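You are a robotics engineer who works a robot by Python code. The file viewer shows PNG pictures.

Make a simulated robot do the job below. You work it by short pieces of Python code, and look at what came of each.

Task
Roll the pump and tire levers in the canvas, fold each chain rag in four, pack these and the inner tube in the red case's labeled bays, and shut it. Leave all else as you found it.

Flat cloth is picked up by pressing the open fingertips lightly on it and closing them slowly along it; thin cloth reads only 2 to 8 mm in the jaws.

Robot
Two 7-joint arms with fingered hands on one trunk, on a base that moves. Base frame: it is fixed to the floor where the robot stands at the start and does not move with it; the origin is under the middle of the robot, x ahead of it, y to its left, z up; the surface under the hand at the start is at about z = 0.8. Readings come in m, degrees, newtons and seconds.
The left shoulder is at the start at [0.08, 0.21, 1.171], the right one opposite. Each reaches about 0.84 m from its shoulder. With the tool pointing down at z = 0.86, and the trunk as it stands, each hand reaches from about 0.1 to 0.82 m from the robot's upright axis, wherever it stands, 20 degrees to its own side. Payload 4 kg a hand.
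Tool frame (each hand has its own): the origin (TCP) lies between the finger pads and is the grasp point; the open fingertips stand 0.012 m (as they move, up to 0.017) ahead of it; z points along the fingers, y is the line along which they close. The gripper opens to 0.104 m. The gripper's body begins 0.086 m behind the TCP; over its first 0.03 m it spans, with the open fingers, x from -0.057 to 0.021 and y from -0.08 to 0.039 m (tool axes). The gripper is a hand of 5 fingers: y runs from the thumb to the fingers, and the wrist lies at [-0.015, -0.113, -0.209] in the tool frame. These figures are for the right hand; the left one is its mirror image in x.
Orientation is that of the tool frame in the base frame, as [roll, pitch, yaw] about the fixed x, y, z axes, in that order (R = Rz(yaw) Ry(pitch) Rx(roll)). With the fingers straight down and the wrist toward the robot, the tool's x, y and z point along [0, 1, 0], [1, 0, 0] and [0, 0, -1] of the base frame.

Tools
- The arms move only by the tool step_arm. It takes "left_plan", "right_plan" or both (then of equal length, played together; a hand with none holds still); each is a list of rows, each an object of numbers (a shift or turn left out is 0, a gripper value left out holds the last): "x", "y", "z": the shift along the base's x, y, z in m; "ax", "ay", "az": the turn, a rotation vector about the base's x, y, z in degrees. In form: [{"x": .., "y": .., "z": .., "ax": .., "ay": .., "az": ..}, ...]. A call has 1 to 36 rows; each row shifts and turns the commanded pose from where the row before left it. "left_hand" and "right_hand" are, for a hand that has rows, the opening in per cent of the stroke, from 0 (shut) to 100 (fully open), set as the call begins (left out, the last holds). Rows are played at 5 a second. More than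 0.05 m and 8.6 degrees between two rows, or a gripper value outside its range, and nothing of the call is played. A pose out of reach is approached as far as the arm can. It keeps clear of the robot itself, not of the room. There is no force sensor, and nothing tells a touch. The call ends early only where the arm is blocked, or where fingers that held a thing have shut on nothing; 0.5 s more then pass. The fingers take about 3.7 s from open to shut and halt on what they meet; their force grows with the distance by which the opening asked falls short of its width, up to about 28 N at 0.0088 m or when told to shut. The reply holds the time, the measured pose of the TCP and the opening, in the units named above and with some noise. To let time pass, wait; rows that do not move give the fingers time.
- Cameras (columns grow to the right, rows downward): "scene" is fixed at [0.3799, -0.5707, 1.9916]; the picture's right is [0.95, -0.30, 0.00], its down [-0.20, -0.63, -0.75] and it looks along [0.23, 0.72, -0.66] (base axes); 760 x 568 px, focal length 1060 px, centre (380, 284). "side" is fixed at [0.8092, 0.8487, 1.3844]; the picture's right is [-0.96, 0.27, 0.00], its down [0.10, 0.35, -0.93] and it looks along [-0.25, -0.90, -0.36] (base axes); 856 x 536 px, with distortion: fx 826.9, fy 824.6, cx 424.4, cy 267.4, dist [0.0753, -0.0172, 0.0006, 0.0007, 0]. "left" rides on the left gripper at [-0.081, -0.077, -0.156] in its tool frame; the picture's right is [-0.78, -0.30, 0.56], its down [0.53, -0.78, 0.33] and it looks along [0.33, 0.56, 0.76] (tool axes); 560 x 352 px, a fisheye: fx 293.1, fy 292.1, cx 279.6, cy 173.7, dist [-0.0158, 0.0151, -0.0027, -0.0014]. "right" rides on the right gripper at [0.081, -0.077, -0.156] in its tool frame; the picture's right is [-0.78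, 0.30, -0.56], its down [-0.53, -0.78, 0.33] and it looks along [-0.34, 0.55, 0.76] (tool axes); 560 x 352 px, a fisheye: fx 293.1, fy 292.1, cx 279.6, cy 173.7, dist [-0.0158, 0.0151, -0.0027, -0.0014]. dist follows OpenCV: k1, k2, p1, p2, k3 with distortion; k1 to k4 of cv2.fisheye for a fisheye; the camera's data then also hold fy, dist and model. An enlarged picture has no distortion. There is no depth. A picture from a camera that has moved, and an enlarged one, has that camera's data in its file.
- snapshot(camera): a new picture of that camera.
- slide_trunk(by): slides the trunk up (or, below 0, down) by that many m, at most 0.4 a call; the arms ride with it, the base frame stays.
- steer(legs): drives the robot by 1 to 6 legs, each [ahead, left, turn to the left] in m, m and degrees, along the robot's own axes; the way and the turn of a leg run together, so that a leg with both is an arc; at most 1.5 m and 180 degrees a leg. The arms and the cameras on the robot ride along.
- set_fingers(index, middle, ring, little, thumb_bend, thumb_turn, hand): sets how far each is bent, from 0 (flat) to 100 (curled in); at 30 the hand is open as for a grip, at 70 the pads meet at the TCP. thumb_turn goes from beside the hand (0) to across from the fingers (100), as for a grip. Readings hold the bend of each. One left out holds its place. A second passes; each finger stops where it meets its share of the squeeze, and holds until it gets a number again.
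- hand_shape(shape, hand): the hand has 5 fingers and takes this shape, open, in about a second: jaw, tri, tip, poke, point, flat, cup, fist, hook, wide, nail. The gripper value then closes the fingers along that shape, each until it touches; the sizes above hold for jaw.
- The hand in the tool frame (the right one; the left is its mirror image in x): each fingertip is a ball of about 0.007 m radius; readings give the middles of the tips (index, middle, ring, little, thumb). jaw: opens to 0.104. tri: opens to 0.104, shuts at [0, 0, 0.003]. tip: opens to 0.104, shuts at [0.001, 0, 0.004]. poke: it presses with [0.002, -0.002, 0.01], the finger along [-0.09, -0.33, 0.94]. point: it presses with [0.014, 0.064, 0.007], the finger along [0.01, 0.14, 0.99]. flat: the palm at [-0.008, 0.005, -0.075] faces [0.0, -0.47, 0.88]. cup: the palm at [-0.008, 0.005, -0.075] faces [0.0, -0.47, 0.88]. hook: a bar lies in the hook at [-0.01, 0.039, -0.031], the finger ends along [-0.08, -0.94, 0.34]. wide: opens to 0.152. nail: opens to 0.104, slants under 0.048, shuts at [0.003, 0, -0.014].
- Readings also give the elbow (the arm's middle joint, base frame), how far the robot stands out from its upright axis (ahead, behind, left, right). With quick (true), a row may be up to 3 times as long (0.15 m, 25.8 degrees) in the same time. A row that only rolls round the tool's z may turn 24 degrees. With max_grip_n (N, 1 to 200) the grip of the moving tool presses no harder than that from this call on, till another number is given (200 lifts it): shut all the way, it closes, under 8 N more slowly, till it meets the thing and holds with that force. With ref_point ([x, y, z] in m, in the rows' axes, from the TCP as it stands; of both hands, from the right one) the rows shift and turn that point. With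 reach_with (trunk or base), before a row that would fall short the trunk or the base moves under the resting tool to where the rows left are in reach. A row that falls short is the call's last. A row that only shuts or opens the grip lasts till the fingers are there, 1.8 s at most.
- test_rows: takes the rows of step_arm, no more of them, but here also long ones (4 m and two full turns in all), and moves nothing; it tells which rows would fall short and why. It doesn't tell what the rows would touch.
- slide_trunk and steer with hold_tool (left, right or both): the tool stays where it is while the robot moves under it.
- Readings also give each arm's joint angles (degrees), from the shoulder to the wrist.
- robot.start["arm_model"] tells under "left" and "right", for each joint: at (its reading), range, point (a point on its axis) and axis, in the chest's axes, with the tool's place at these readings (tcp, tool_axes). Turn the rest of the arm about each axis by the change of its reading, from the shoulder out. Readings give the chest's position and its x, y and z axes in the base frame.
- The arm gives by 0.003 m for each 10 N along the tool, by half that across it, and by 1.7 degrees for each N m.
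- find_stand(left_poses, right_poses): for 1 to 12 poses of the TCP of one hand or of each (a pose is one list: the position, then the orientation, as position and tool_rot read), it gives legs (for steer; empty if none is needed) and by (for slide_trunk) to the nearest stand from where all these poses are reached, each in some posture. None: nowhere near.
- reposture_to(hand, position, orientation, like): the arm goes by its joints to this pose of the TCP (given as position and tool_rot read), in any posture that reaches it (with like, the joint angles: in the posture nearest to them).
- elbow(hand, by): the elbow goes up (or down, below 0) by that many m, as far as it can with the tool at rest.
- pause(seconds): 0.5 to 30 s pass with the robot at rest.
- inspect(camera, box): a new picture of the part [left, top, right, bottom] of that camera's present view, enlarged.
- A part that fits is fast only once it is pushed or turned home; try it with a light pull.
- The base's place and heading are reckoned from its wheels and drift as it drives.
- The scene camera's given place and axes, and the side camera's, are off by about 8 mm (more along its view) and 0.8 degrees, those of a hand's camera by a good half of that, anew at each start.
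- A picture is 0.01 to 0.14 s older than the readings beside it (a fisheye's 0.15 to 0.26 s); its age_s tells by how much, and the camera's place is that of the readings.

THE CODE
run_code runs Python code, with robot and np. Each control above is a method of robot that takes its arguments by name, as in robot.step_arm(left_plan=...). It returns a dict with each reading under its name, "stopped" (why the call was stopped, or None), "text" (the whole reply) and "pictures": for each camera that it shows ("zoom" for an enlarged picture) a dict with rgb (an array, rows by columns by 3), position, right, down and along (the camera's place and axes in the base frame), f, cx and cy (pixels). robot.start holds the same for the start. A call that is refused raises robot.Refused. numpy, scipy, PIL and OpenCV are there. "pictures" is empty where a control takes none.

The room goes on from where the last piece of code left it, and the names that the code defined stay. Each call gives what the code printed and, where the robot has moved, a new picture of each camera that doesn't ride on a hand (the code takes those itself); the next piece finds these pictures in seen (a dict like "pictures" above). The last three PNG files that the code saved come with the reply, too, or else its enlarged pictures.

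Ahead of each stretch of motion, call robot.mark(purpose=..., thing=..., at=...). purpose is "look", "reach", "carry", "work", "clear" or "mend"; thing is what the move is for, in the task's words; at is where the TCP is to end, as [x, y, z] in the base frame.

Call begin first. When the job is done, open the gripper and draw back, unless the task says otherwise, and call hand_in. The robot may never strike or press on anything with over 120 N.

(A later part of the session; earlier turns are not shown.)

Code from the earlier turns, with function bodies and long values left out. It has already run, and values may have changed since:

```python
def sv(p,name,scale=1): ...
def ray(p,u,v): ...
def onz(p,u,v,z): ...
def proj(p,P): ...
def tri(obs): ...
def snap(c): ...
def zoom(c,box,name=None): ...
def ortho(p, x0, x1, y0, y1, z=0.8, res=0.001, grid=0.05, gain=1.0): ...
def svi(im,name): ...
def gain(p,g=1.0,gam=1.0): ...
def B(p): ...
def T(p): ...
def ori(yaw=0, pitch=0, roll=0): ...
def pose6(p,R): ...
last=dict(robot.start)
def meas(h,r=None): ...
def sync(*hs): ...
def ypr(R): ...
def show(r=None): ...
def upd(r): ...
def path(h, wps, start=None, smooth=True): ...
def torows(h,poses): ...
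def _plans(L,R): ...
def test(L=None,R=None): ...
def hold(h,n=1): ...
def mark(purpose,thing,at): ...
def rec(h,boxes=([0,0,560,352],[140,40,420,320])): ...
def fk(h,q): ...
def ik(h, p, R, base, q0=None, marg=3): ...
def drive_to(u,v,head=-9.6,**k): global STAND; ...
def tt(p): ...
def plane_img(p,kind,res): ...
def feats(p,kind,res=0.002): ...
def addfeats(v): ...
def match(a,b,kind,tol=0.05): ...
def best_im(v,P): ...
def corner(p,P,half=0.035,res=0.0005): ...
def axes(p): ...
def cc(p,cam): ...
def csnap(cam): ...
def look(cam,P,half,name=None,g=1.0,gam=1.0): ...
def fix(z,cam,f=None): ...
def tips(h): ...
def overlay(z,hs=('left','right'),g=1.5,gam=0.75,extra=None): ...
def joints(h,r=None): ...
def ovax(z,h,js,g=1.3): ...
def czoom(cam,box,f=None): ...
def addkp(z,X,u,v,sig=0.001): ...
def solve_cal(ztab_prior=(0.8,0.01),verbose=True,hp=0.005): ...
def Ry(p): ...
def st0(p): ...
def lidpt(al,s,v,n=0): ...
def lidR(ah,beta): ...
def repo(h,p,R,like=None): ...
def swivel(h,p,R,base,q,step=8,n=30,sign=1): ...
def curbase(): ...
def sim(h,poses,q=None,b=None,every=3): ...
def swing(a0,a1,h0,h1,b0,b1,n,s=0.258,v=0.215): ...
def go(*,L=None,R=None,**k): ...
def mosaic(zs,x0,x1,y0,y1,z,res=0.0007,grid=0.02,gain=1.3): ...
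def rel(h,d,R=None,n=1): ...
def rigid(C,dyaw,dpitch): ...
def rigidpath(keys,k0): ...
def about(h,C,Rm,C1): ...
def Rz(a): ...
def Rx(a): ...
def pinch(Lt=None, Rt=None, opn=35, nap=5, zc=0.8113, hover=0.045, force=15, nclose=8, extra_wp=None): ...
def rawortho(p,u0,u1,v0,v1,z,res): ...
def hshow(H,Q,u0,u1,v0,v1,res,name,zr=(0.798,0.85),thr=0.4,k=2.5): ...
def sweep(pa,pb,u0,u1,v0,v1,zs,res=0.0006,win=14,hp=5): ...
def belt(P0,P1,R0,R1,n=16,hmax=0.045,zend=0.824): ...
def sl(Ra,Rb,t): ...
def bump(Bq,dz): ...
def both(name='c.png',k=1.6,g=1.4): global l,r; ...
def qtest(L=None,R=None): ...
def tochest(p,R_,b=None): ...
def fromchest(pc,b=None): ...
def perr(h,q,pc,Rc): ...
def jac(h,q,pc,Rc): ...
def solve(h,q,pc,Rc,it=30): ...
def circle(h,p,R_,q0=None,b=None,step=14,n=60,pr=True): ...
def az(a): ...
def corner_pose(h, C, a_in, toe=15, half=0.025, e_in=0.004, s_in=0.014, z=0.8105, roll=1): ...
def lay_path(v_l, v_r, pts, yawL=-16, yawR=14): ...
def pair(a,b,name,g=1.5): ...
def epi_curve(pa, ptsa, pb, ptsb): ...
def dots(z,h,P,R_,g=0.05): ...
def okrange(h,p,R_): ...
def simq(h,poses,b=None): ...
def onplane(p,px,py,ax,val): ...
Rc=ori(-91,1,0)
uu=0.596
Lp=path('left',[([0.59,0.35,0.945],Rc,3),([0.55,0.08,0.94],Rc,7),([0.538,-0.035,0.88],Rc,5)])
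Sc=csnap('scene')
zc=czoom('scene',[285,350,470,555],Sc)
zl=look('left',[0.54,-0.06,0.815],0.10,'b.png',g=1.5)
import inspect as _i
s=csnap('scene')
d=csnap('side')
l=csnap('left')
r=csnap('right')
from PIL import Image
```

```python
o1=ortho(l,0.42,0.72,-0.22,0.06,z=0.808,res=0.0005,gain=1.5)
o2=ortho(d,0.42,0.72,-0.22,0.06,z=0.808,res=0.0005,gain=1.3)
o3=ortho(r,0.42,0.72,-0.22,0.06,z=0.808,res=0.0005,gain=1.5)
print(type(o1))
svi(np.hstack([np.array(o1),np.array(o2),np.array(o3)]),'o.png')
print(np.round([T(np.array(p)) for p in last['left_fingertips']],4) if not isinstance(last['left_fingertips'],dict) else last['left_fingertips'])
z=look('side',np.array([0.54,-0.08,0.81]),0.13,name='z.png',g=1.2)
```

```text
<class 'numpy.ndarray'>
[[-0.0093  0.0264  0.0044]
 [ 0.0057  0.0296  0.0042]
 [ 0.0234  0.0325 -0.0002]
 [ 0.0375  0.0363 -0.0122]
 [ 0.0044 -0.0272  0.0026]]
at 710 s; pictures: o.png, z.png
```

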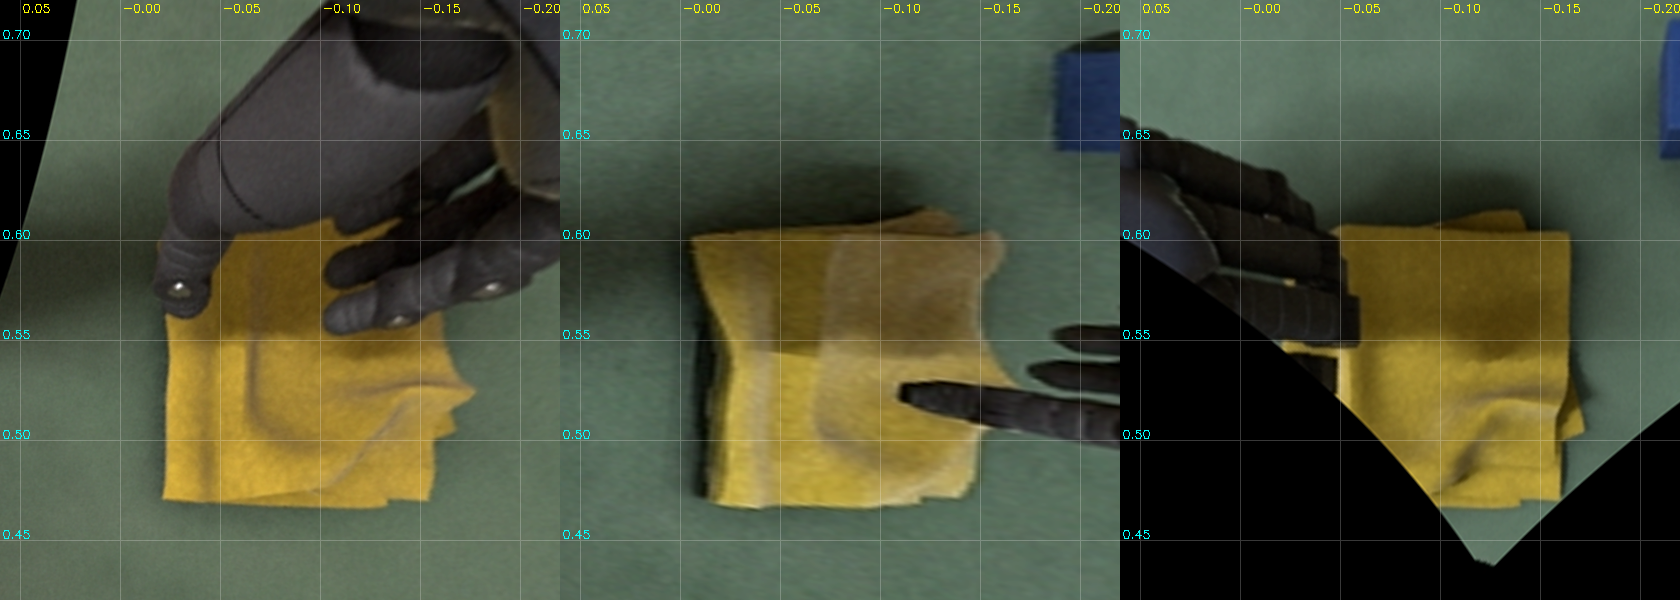

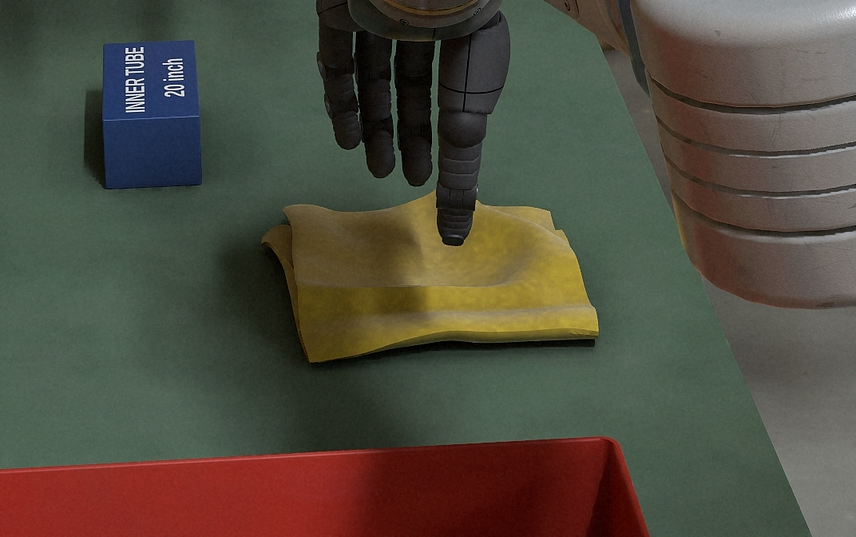

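```python
Rp=ori(-91,1.5,0)
P=np.array([0.538,-0.042,0.8148])
mark('reach','yellow chain rag',P)
go(L=path('left',[(np.array([0.538,-0.042,0.835]),Rp,2),(P,Rp,3)]),lh=40)
go(L=hold('left',11),lh=0,max_grip_n=7.5)
show()
z=look('side',np.array([0.54,-0.06,0.82]),0.12,name='z.png',g=1.2)
both('c.png')
```

```text
t 711.1 stopped None base [0.1346, 0.0461, -10.2] chest z 1.1719
  left [ 0.5376 -0.0428  0.8154] [-91.2   1.2   0. ] err [-0.4 -0.8  0.6] gap 0.04 jaw q [14.4, 70.3, -98.8, 82.2, 88.4, -43.7, -28.0] elb [0.48 0.36 1.07]
  right [ 0.6431 -0.2317  0.9993] [11.4 10.1 -0.2] err [-0.6 -1.6  0. ] gap 0.0456 jaw q [72.9, 70.2, -71.0, 107.4, 62.4, -67.6, 15.9] elb [ 0.26 -0.42  1.06]
t 715.3 stopped None base [0.1346, 0.0461, -10.2] chest z 1.1719
  left [ 0.5375 -0.0429  0.8164] [-91.2   1.2   0. ] err [-0.5 -0.9  1.6] gap 0.0 jaw q [14.4, 70.4, -98.8, 82.3, 88.4, -43.8, -27.9] elb [0.48 0.36 1.07]
  right [ 0.643  -0.2317  0.9993] [11.4 10.1 -0.2] err [-0.7 -1.6  0. ] gap 0.0456 jaw q [72.8, 70.1, -71.1, 107.4, 62.4, -67.6, 15.9] elb [ 0.26 -0.42  1.06]
t 715.3 stopped None base [0.1346, 0.0461, -10.2] chest z 1.1719
  left [ 0.5375 -0.0429  0.8164] [-91.2   1.2   0. ] err [-0.5 -0.9  1.6] gap 0.0 jaw q [14.4, 70.4, -98.8, 82.3, 88.4, -43.8, -27.9] elb [0.48 0.36 1.07]
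  right [ 0.643  -0.2317  0.9993] [11.4 10.1 -0.2] err [-0.7 -1.6  0. ] gap 0.0456 jaw q [72.8, 70.1, -71.1, 107.4, 62.4, -67.6, 15.9] elb [ 0.26 -0.42  1.06]
at 715 s; pictures: scene, side, z.png, c.png
```

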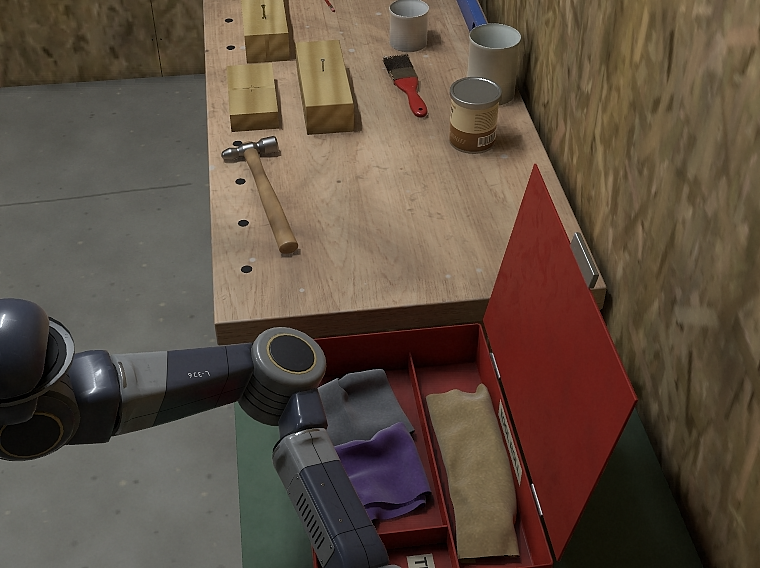

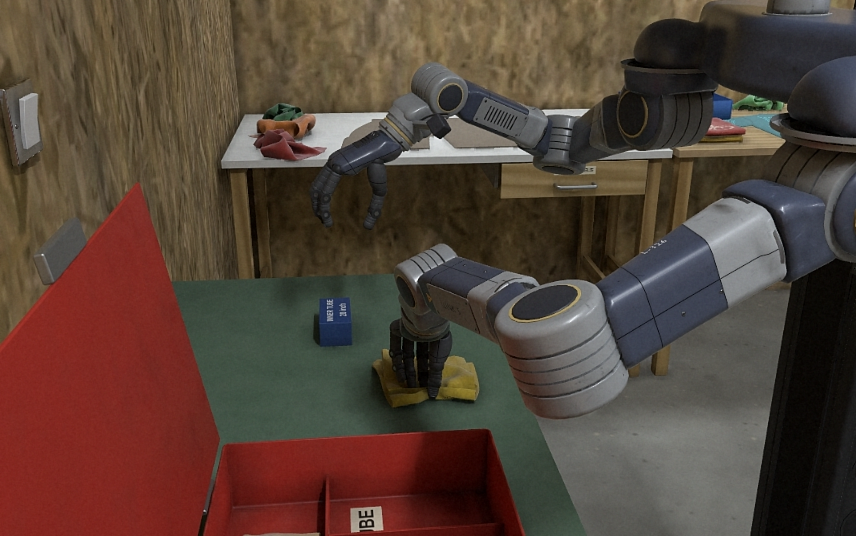

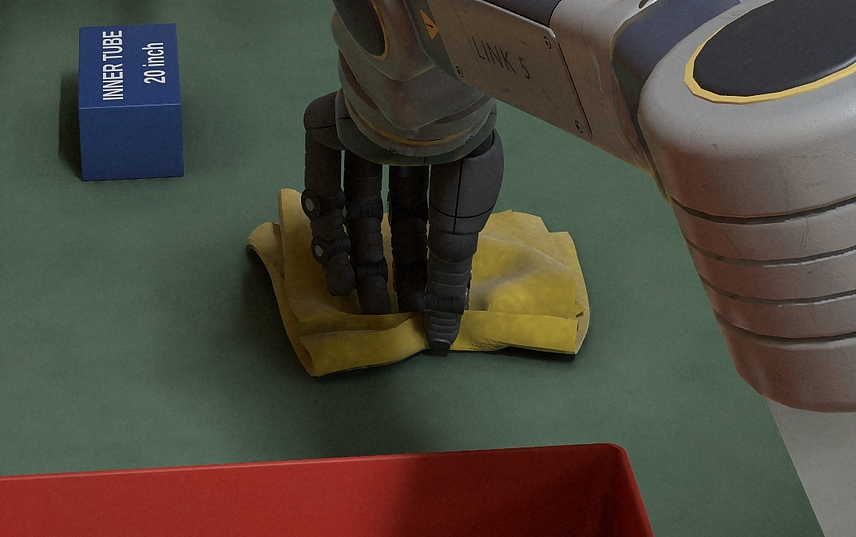

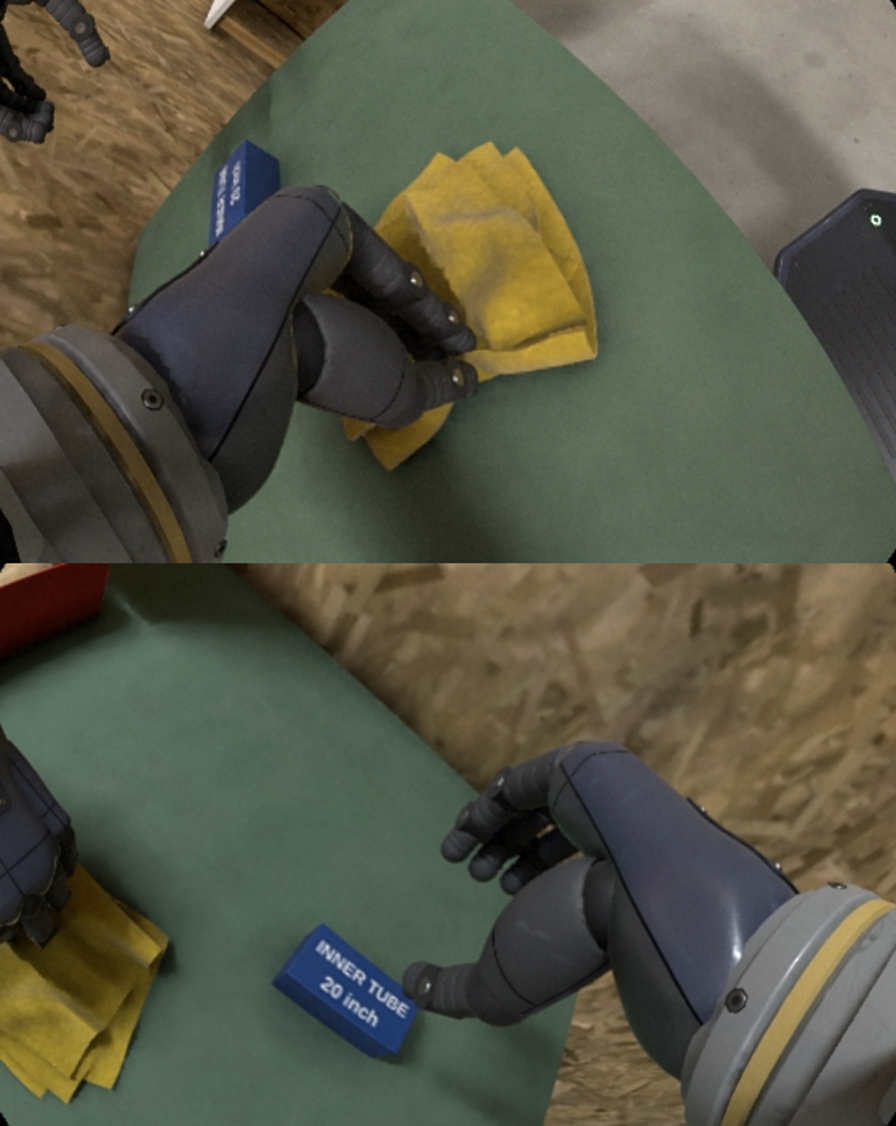

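```python
mark('carry','yellow chain rag',np.array([0.596,0.44,0.85]))
go(L=hold('left',1)+path('left',[(np.array([0.538,-0.057,0.86]),Rp,3),(np.array([0.542,-0.085,0.95]),Rp,3),(np.array([0.555,-0.06,1.03]),Rp,4)]),lh=0,max_grip_n=15)
z=look('side',np.array([0.55,-0.06,0.95]),0.16,name='z.png',g=1.2)
both('c.png')
```

```text
t 718.7 stopped None base [0.1346, 0.0461, -10.2] chest z 1.17
  left [ 0.5547 -0.06    1.0301] [-91.2   1.2   0. ] err [-0.3 -0.   0.1] gap 0.0 jaw q [10.5, 93.5, -80.0, 81.9, 104.6, -64.1, -20.4] elb [0.5  0.35 1.18]
  right [ 0.6432 -0.2317  0.9992] [11.4 10.1 -0.2] err [-0.5 -1.6 -0.1] gap 0.0456 jaw q [72.8, 70.4, -70.8, 107.4, 62.6, -67.8, 16.0] elb [ 0.26 -0.42  1.06]
at 720 s; pictures: scene, side, z.png, c.png
```

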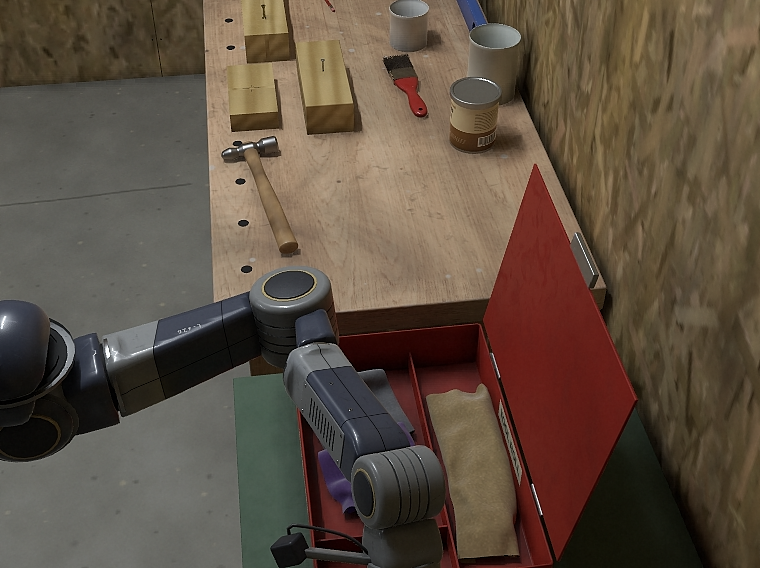

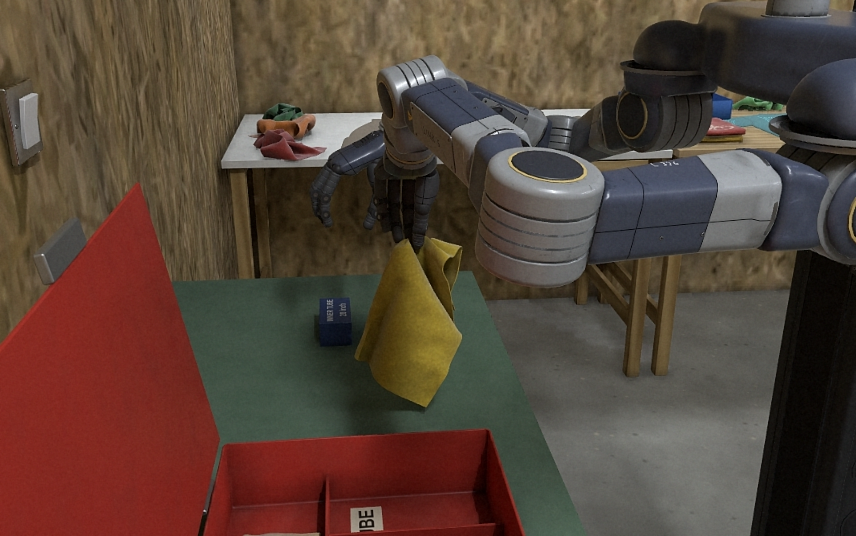

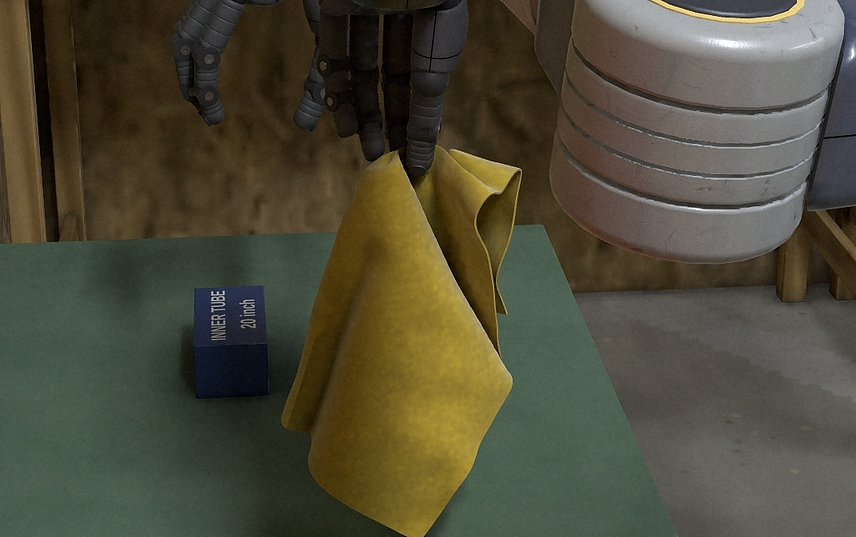

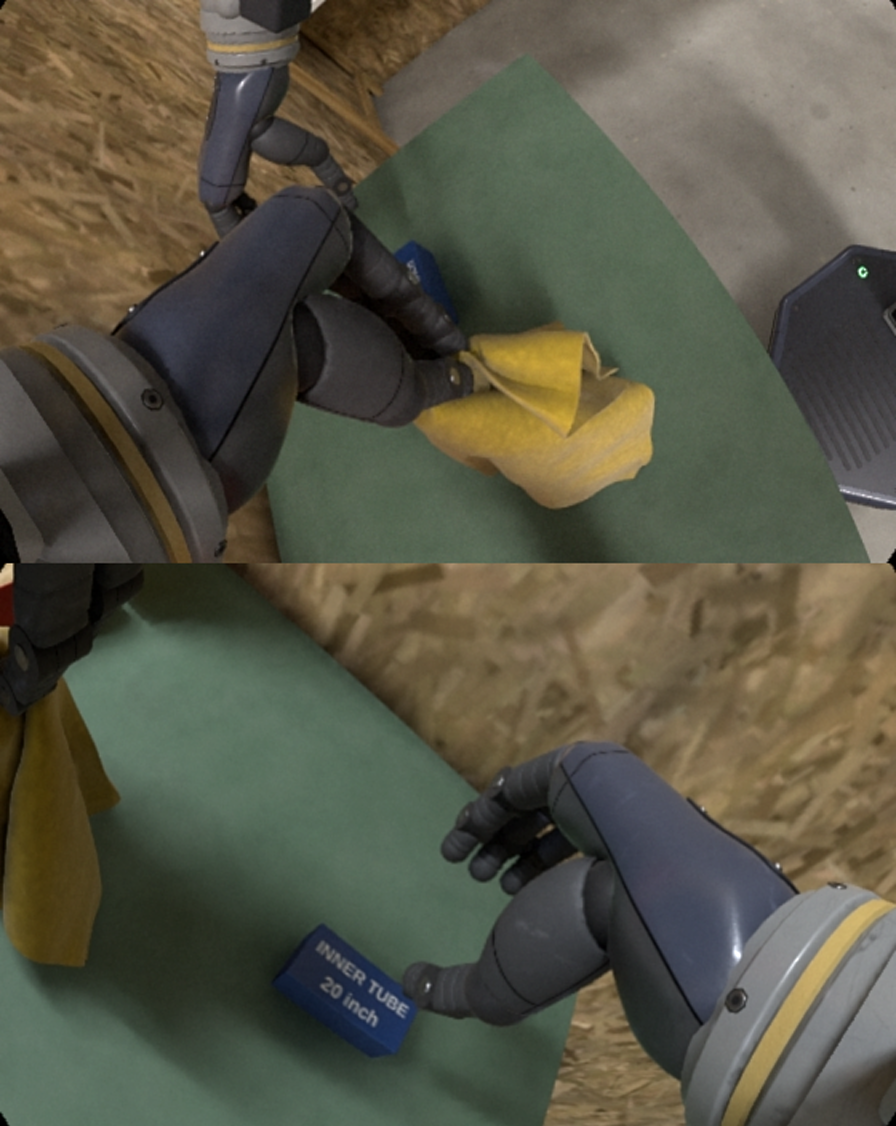

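```python
d=csnap('side'); l=csnap('left'); r=csnap('right')
z1=look('side',np.array([0.555,-0.06,0.93]),0.2,name='z.png',g=1.3)
z2=look('left',np.array([0.54,-0.05,0.95]),0.13,name='z2.png',g=1.2)
z3=look('right',np.array([0.56,-0.06,0.93]),0.16,name='z3.png',g=2.0)
for px,py in [(427,407),(462,337),(356,359),(370,372),(461,246),(452,318),(404,240)]:
    print((px,py),np.round(onplane(d,px,py,1,-0.05),3))
```

```text
(427, 407) [ 0.543 -0.05   0.773]
(462, 337) [ 0.494 -0.05   0.881]
(356, 359) [ 0.641 -0.05   0.855]
(370, 372) [ 0.623 -0.05   0.833]
(461, 246) [ 0.498 -0.05   1.015]
(452, 318) [ 0.509 -0.05   0.91 ]
(404, 240) [ 0.574 -0.05   1.026]
at 722 s; pictures: z.png, z2.png, z3.png
```

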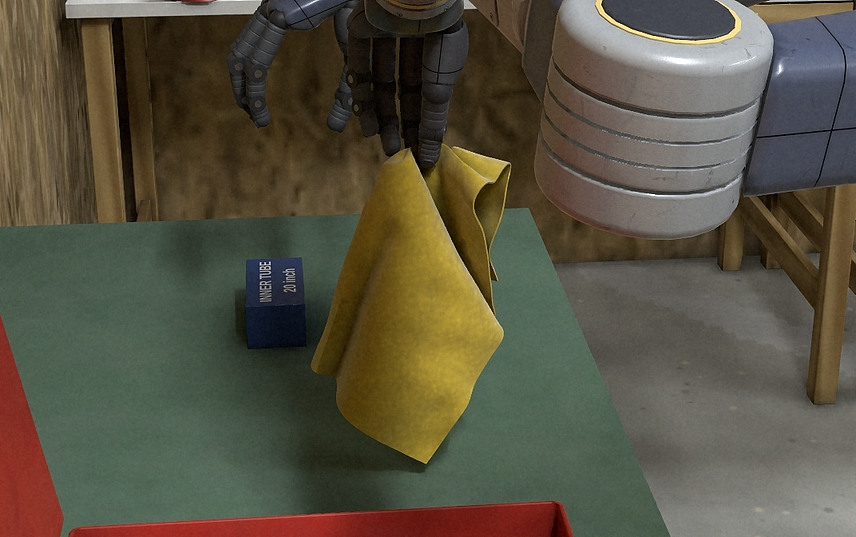

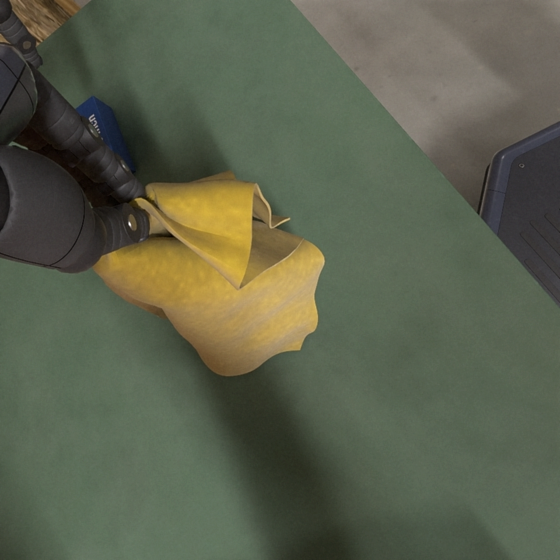

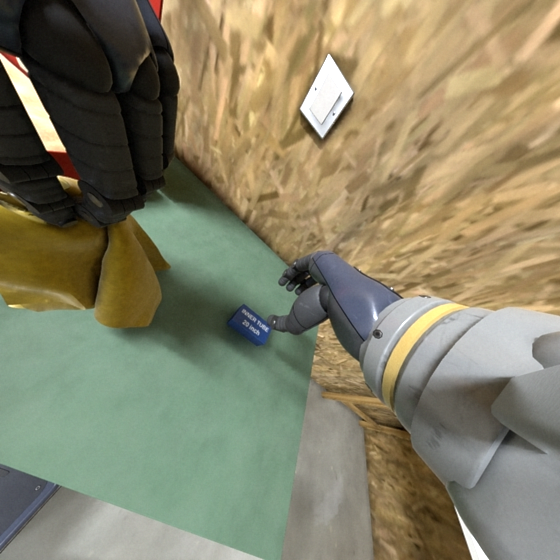

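```python
z1=czoom('side',[340,225,480,420],'base') if False else None
import inspect as _i
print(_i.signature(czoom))
rr=robot.inspect(camera='side',box=[345,225,485,330]); 
svi(gain(rr['pictures']['zoom'],1.4,1.0) if False else np.clip(rr['pictures']['zoom']['rgb']*1.4,0,255).astype(np.uint8),'z.png')
rr=robot.inspect(camera='left',box=[250,180,430,330]); 
svi(np.clip(rr['pictures']['zoom']['rgb']*1.2,0,255).astype(np.uint8),'z2.png')
rr=robot.inspect(camera='right',box=[0,40,160,280]); 
svi(np.clip(rr['pictures']['zoom']['rgb']*2.0,0,255).astype(np.uint8),'z3.png')
```

```text
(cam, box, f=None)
at 722 s; pictures: z.png, z2.png, z3.png
```

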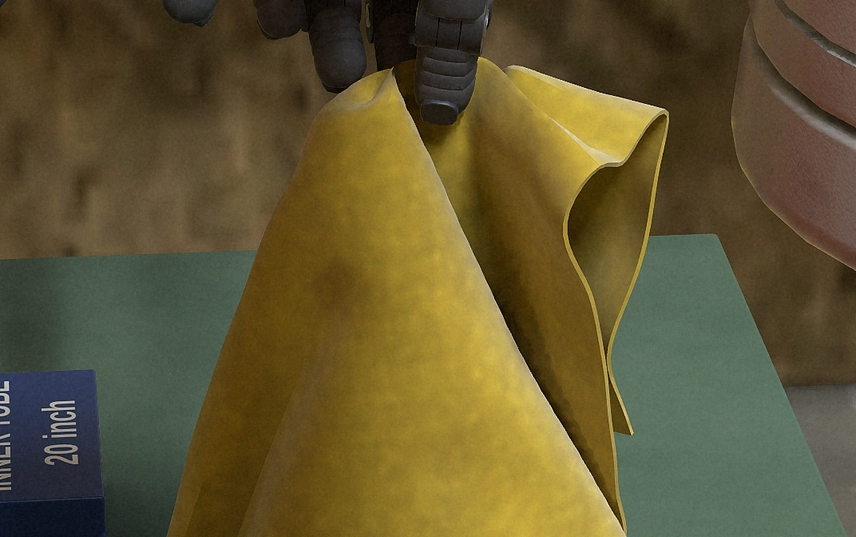

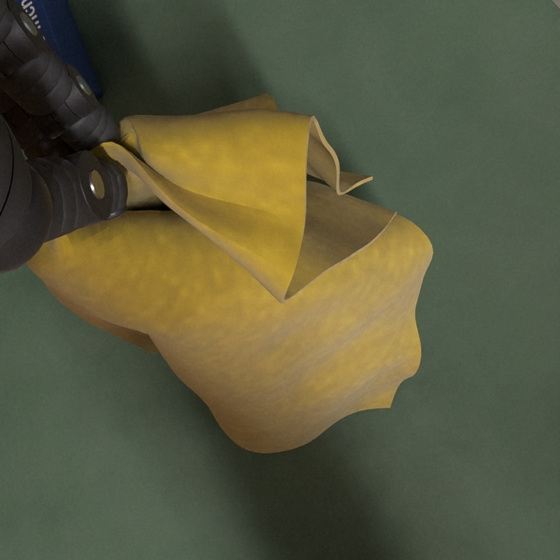

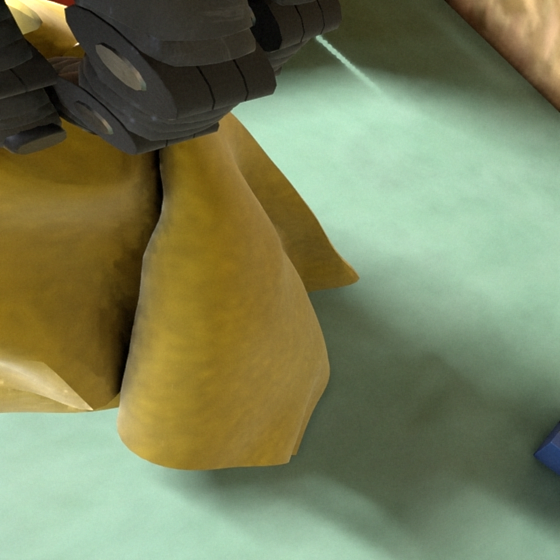

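```python
import time, types
names=[k for k in list(globals().keys()) if not k.startswith('_')]
print(len(names))
print([k for k in names if isinstance(globals()[k],types.FunctionType)])
out=[]
for k in names[-140:]:
    v=globals()[k]
    if isinstance(v,np.ndarray) and v.size<=4: out.append(f"{k}={np.round(v,4).tolist()}")
    elif isinstance(v,(int,float)): out.append(f"{k}={round(v,4)}")
    elif isinstance(v,list): out.append(f"{k}:list{len(v)}")
    else: out.append(f"{k}:{type(v).__name__}")
print('; '.join(out))
print('corner on table?',np.round(onz(d,427,407,0.803),3), np.round(onz(d,356,359,0.803),3))
```

```text
399
['sv', 'ray', 'onz', 'proj', 'tri', 'snap', 'zoom', 'ortho', 'svi', 'gain', 'B', 'T', 'ori', 'pose6', 'meas', 'sync', 'ypr', 'show', 'upd', 'path', 'torows', 'test', 'go', 'hold', 'mark', 'rec', 'least_squares', 'fk', 'ik', 'drive_to', 'tt', 'look', 'plane_img', 'feats', 'addfeats', 'match', 'best_im', 'corner', 'axes', 'solve_cal', 'cc', 'csnap', 'czoom', 'fix', 'tips', 'overlay', 'joints', 'ovax', 'addkp', 'Ry', 'st0', 'lidpt', 'lidR', 'repo', 'swivel', 'curbase', 'sim', 'swing', 'mosaic', 'rel', 'both', 'rigid', 'rigidpath', 'about', 'Rz', 'Rx', 'pinch', 'f', 'rawortho', 'sweep', 'hshow', 'belt', 'sl', 'bump', 'pair', 'qtest', 'tochest', 'fromchest', 'perr', 'jac', 'solve', 'circle', 'az', 'corner_pose', 'lay_path', 'epi_curve', 'dots', 'okrange', 'simq', 'onplane']
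SL=[0.672, 0.123, 0.823]; SR=[0.648, -0.139, 0.823]; p_l:dict; p_r:dict; g_s:dict; y_s:dict; a_=[0.8829, -0.4695, 0.0]; b_:tuple; pt_r:dict; pt_l:dict; yr0:dict; ys0:dict; zs1:dict; zl1:dict; zr1:dict; yaw=-36; io:module; contextlib:module; t:list3; qtest:function; R1:list16; L1:list16; R2:list18; R3:list14; am:dict; RNG:dict; tochest:function; fromchest:function; perr:function; jac:function; solve:function; circle:function; qn:ndarray; pt:list3; Rt:ndarray; ok:list8; qw:ndarray; mg:ndarray; el=[0.3586, -0.3284, 1.3264]; dev:list3; C1=[0.6009, -0.0599, 0.803]; C2=[0.5153, 0.0961, 0.802]; zt:dict; az:function; r_=[0.545, -0.1199, 1.0071]; l_=[0.545, 0.11, 1.1]; corner_pose:function; lay_path:function; vl=0.083; vr=-0.134; g_l:dict; g_s0:NoneType; nm:str; g_r:dict; g_r1:dict; g_l1:dict; g_r2:dict; g_r3:dict; g_l3:dict; m:ndarray; e=[0.0176, -0.6907, 1.0637]; epi_curve:function; o_:tuple; PA=[0.5555, -0.34, 0.8225]; RA:ndarray; sz:dict; qL:ndarray; roll=60; c1=[0.537, -0.089, 0.952]; n_=[0.4695, 0.8829, 0.0]; up=[0.0, 0.0, 1.0]; g=0.022; tipI=[0.006, 0.018, 0.003]; Iw=[0.565, -0.096, 0.944]; P0=[0.562, -0.1147, 0.9413]; idx:list3; Rm:ndarray; P1=[0.531, -0.1028, 0.9493]; P2=[0.517, -0.1056, 0.9578]; P3=[0.519, -0.0998, 0.9578]; P4=[0.5133, -0.0956, 0.9588]; N=20; off:list20; Lw:list5; Rw:list5; S:dict; Pq=[0.649, -0.083, 0.8165]; arc:list5; oa:ndarray; ob:ndarray; zs2:dict; thL=[0.4195, -0.106, 0.0]; yL=-10; thR=[0.511, -0.333, 0.0]; yR=8; dots:function; w=[0.8065, 0.0, 0.803]; Pc=[0.538, -0.1885, 0.8118]; Rc:ndarray; v0=0.413; uu=0.596; Y:list3; th=[0.7279, -0.3697, 0.0]; psi=-50; PY=[0.7439, -0.391, 0.8105]; RY:ndarray; okrange:function; b0:list4; Pr0=[0.53, -0.3, 1.165]; Rr0:ndarray; Kc=[0.47, -0.325, 0.935]; dz=0.12; rol=22; dy=-50; K=[0.5868, -0.2311, 0.955]; psi_=41;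 simq:function; ql:ndarray; Rr:ndarray; Rk:ndarray; Pk=[0.629, 0.1235, 0.8148]; Sc:dict; Sd:dict; zd:dict; onplane:function; zh:dict; ys:ndarray; Yg:ndarray; Zg:ndarray; Pw:ndarray; uv:ndarray; y=0.08; full:list40; rr:dict; k_:str; v_:str; Rb:ndarray; o3:ndarray; py=240; types:module
corner on table? [0.549 0.001 0.803] [ 0.639 -0.149  0.803]
at 722 s; pictures: none, as the robot has not moved
```

```python
import inspect as _i, dis
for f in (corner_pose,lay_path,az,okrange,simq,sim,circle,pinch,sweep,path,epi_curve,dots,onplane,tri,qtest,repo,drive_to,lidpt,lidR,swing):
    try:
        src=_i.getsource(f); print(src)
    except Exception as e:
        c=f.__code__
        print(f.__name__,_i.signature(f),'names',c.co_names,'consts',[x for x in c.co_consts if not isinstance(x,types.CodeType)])
def pw(W):
    for w in W:
        try: print('   ',np.round(w[0],3),np.round(ypr(w[1]),1), w[2] if len(w)>2 else '')
        except Exception as e: print('   ',w)
for k in ('Lw','Rw','arc','Y'):
    print(k); pw(globals()[k])
```

```text
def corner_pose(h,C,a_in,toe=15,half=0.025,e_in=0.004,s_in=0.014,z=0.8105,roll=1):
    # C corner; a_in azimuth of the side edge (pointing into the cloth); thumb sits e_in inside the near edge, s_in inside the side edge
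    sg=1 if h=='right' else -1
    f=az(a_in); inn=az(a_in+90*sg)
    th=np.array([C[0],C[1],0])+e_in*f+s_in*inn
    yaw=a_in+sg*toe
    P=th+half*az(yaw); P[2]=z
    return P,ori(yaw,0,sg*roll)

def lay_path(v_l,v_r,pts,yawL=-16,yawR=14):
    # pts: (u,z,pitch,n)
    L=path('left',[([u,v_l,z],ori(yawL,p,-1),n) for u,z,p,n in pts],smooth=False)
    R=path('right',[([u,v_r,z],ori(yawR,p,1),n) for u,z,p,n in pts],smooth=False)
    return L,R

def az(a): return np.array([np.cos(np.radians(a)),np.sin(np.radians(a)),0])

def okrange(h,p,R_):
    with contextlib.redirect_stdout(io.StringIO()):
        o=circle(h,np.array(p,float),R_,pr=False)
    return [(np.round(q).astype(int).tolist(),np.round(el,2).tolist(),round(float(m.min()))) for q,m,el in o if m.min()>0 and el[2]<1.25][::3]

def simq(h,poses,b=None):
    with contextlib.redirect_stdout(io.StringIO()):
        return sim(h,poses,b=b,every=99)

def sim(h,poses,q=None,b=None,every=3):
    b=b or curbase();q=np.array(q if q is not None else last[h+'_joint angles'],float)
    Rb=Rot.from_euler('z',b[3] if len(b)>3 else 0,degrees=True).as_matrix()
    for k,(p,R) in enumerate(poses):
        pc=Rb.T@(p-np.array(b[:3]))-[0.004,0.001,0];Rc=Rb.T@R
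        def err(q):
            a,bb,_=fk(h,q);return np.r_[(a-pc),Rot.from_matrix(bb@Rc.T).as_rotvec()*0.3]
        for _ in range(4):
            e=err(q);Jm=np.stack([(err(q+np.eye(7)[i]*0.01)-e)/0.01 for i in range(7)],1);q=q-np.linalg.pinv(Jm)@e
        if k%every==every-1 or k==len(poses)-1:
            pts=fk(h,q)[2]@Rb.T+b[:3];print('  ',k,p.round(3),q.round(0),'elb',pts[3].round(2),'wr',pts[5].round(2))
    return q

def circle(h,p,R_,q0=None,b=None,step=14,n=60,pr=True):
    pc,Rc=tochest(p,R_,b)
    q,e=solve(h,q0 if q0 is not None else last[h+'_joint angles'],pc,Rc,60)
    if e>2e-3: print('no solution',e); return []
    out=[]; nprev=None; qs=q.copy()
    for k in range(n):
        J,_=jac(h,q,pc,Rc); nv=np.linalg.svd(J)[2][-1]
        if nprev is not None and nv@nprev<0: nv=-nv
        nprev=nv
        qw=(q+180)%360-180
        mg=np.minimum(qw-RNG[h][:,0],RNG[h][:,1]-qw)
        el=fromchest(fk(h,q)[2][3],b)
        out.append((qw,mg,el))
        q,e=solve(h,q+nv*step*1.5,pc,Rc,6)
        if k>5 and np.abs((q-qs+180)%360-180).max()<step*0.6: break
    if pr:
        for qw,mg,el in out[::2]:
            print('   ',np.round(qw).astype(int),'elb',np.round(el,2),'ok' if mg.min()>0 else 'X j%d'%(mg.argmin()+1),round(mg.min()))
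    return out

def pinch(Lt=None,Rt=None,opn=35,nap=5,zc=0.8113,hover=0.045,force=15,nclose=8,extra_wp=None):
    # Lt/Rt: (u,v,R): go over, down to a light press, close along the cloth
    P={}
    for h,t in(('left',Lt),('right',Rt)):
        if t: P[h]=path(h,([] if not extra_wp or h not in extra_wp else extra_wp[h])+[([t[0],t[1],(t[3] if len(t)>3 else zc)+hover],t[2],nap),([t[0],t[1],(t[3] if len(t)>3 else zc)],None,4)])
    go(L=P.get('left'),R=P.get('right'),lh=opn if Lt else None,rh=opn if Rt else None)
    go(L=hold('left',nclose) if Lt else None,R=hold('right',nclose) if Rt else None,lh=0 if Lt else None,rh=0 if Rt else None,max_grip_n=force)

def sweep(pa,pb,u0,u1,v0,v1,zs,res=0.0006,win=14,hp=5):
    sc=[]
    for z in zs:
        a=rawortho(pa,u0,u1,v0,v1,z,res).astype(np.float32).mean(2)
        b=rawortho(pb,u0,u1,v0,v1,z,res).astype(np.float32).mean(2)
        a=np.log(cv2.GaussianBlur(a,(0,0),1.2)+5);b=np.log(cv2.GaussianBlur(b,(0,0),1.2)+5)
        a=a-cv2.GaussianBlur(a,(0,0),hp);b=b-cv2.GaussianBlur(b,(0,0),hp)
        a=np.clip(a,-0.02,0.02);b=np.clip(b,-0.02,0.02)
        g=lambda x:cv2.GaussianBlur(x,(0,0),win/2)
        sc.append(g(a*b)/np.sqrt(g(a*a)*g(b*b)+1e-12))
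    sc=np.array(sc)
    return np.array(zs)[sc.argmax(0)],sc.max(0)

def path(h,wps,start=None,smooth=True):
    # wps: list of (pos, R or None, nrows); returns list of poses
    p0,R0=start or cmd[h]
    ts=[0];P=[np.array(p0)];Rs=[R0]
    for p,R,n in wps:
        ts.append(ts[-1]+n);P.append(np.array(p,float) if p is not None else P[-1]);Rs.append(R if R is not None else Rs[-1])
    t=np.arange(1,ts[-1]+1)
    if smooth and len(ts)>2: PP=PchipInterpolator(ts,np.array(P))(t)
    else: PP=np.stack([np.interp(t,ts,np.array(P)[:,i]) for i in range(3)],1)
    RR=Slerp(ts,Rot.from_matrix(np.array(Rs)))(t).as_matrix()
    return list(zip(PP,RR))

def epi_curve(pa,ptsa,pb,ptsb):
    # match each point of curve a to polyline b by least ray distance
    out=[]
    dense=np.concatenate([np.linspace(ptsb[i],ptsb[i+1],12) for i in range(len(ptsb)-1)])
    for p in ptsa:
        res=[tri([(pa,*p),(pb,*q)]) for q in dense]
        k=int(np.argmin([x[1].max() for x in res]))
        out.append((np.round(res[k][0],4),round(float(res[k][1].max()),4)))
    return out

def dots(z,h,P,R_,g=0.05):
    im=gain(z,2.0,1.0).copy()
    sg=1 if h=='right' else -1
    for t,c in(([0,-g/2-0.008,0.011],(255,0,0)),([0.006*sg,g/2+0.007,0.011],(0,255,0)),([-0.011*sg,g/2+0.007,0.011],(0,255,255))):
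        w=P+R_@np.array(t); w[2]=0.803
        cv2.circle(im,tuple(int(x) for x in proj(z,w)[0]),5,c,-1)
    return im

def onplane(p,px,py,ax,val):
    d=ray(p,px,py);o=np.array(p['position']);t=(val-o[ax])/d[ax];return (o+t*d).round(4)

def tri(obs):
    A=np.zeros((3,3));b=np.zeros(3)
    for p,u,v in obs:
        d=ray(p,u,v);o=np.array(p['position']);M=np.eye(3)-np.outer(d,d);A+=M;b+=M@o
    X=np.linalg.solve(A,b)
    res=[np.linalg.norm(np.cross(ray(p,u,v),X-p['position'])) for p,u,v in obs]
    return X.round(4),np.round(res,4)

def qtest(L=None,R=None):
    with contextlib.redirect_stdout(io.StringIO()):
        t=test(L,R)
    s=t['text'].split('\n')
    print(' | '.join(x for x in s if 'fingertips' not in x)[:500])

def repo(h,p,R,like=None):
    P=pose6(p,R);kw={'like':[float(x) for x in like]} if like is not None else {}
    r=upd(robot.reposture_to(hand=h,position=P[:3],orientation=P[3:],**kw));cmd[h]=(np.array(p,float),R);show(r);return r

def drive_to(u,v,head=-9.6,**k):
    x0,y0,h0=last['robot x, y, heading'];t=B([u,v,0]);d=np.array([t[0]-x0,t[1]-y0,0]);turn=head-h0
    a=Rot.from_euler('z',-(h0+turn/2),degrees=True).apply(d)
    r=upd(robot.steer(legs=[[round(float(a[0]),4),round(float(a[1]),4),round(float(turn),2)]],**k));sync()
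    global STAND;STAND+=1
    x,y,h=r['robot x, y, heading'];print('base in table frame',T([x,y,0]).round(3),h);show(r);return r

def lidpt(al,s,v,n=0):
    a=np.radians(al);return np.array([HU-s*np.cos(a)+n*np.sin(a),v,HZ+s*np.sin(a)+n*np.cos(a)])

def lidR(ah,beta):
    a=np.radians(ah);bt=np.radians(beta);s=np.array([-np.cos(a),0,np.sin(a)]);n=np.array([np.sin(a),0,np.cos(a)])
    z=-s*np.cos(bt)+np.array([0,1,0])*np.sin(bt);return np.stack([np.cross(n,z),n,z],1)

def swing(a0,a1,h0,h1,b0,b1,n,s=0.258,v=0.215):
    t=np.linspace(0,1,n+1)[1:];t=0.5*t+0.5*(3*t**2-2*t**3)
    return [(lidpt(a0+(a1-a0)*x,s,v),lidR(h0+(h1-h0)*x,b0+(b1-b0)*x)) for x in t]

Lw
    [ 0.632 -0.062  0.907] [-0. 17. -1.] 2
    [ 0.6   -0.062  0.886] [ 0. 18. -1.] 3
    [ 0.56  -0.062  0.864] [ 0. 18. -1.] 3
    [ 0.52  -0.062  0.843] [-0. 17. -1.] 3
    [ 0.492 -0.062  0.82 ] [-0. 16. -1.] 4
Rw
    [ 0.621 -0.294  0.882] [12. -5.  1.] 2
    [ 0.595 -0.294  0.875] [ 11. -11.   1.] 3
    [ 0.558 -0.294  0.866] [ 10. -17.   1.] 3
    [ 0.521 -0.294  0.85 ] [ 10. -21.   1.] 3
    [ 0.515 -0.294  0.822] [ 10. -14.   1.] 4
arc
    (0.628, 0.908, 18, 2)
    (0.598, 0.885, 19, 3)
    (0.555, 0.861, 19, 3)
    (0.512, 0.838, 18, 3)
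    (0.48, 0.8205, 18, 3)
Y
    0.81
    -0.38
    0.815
at 722 s; pictures: none, as the robot has not moved
```

```python
import linecache
print(corner_pose.__code__.co_filename, onplane.__code__.co_filename, dots.__code__.co_filename, okrange.__code__.co_filename, epi_curve.__code__.co_filename, az.__code__.co_filename)
def _here(): pass
print(_here.__code__.co_filename)
```

```text
code153 code263 code212 code233 code173 code139
code288
at 722 s; pictures: none, as the robot has not moved
```

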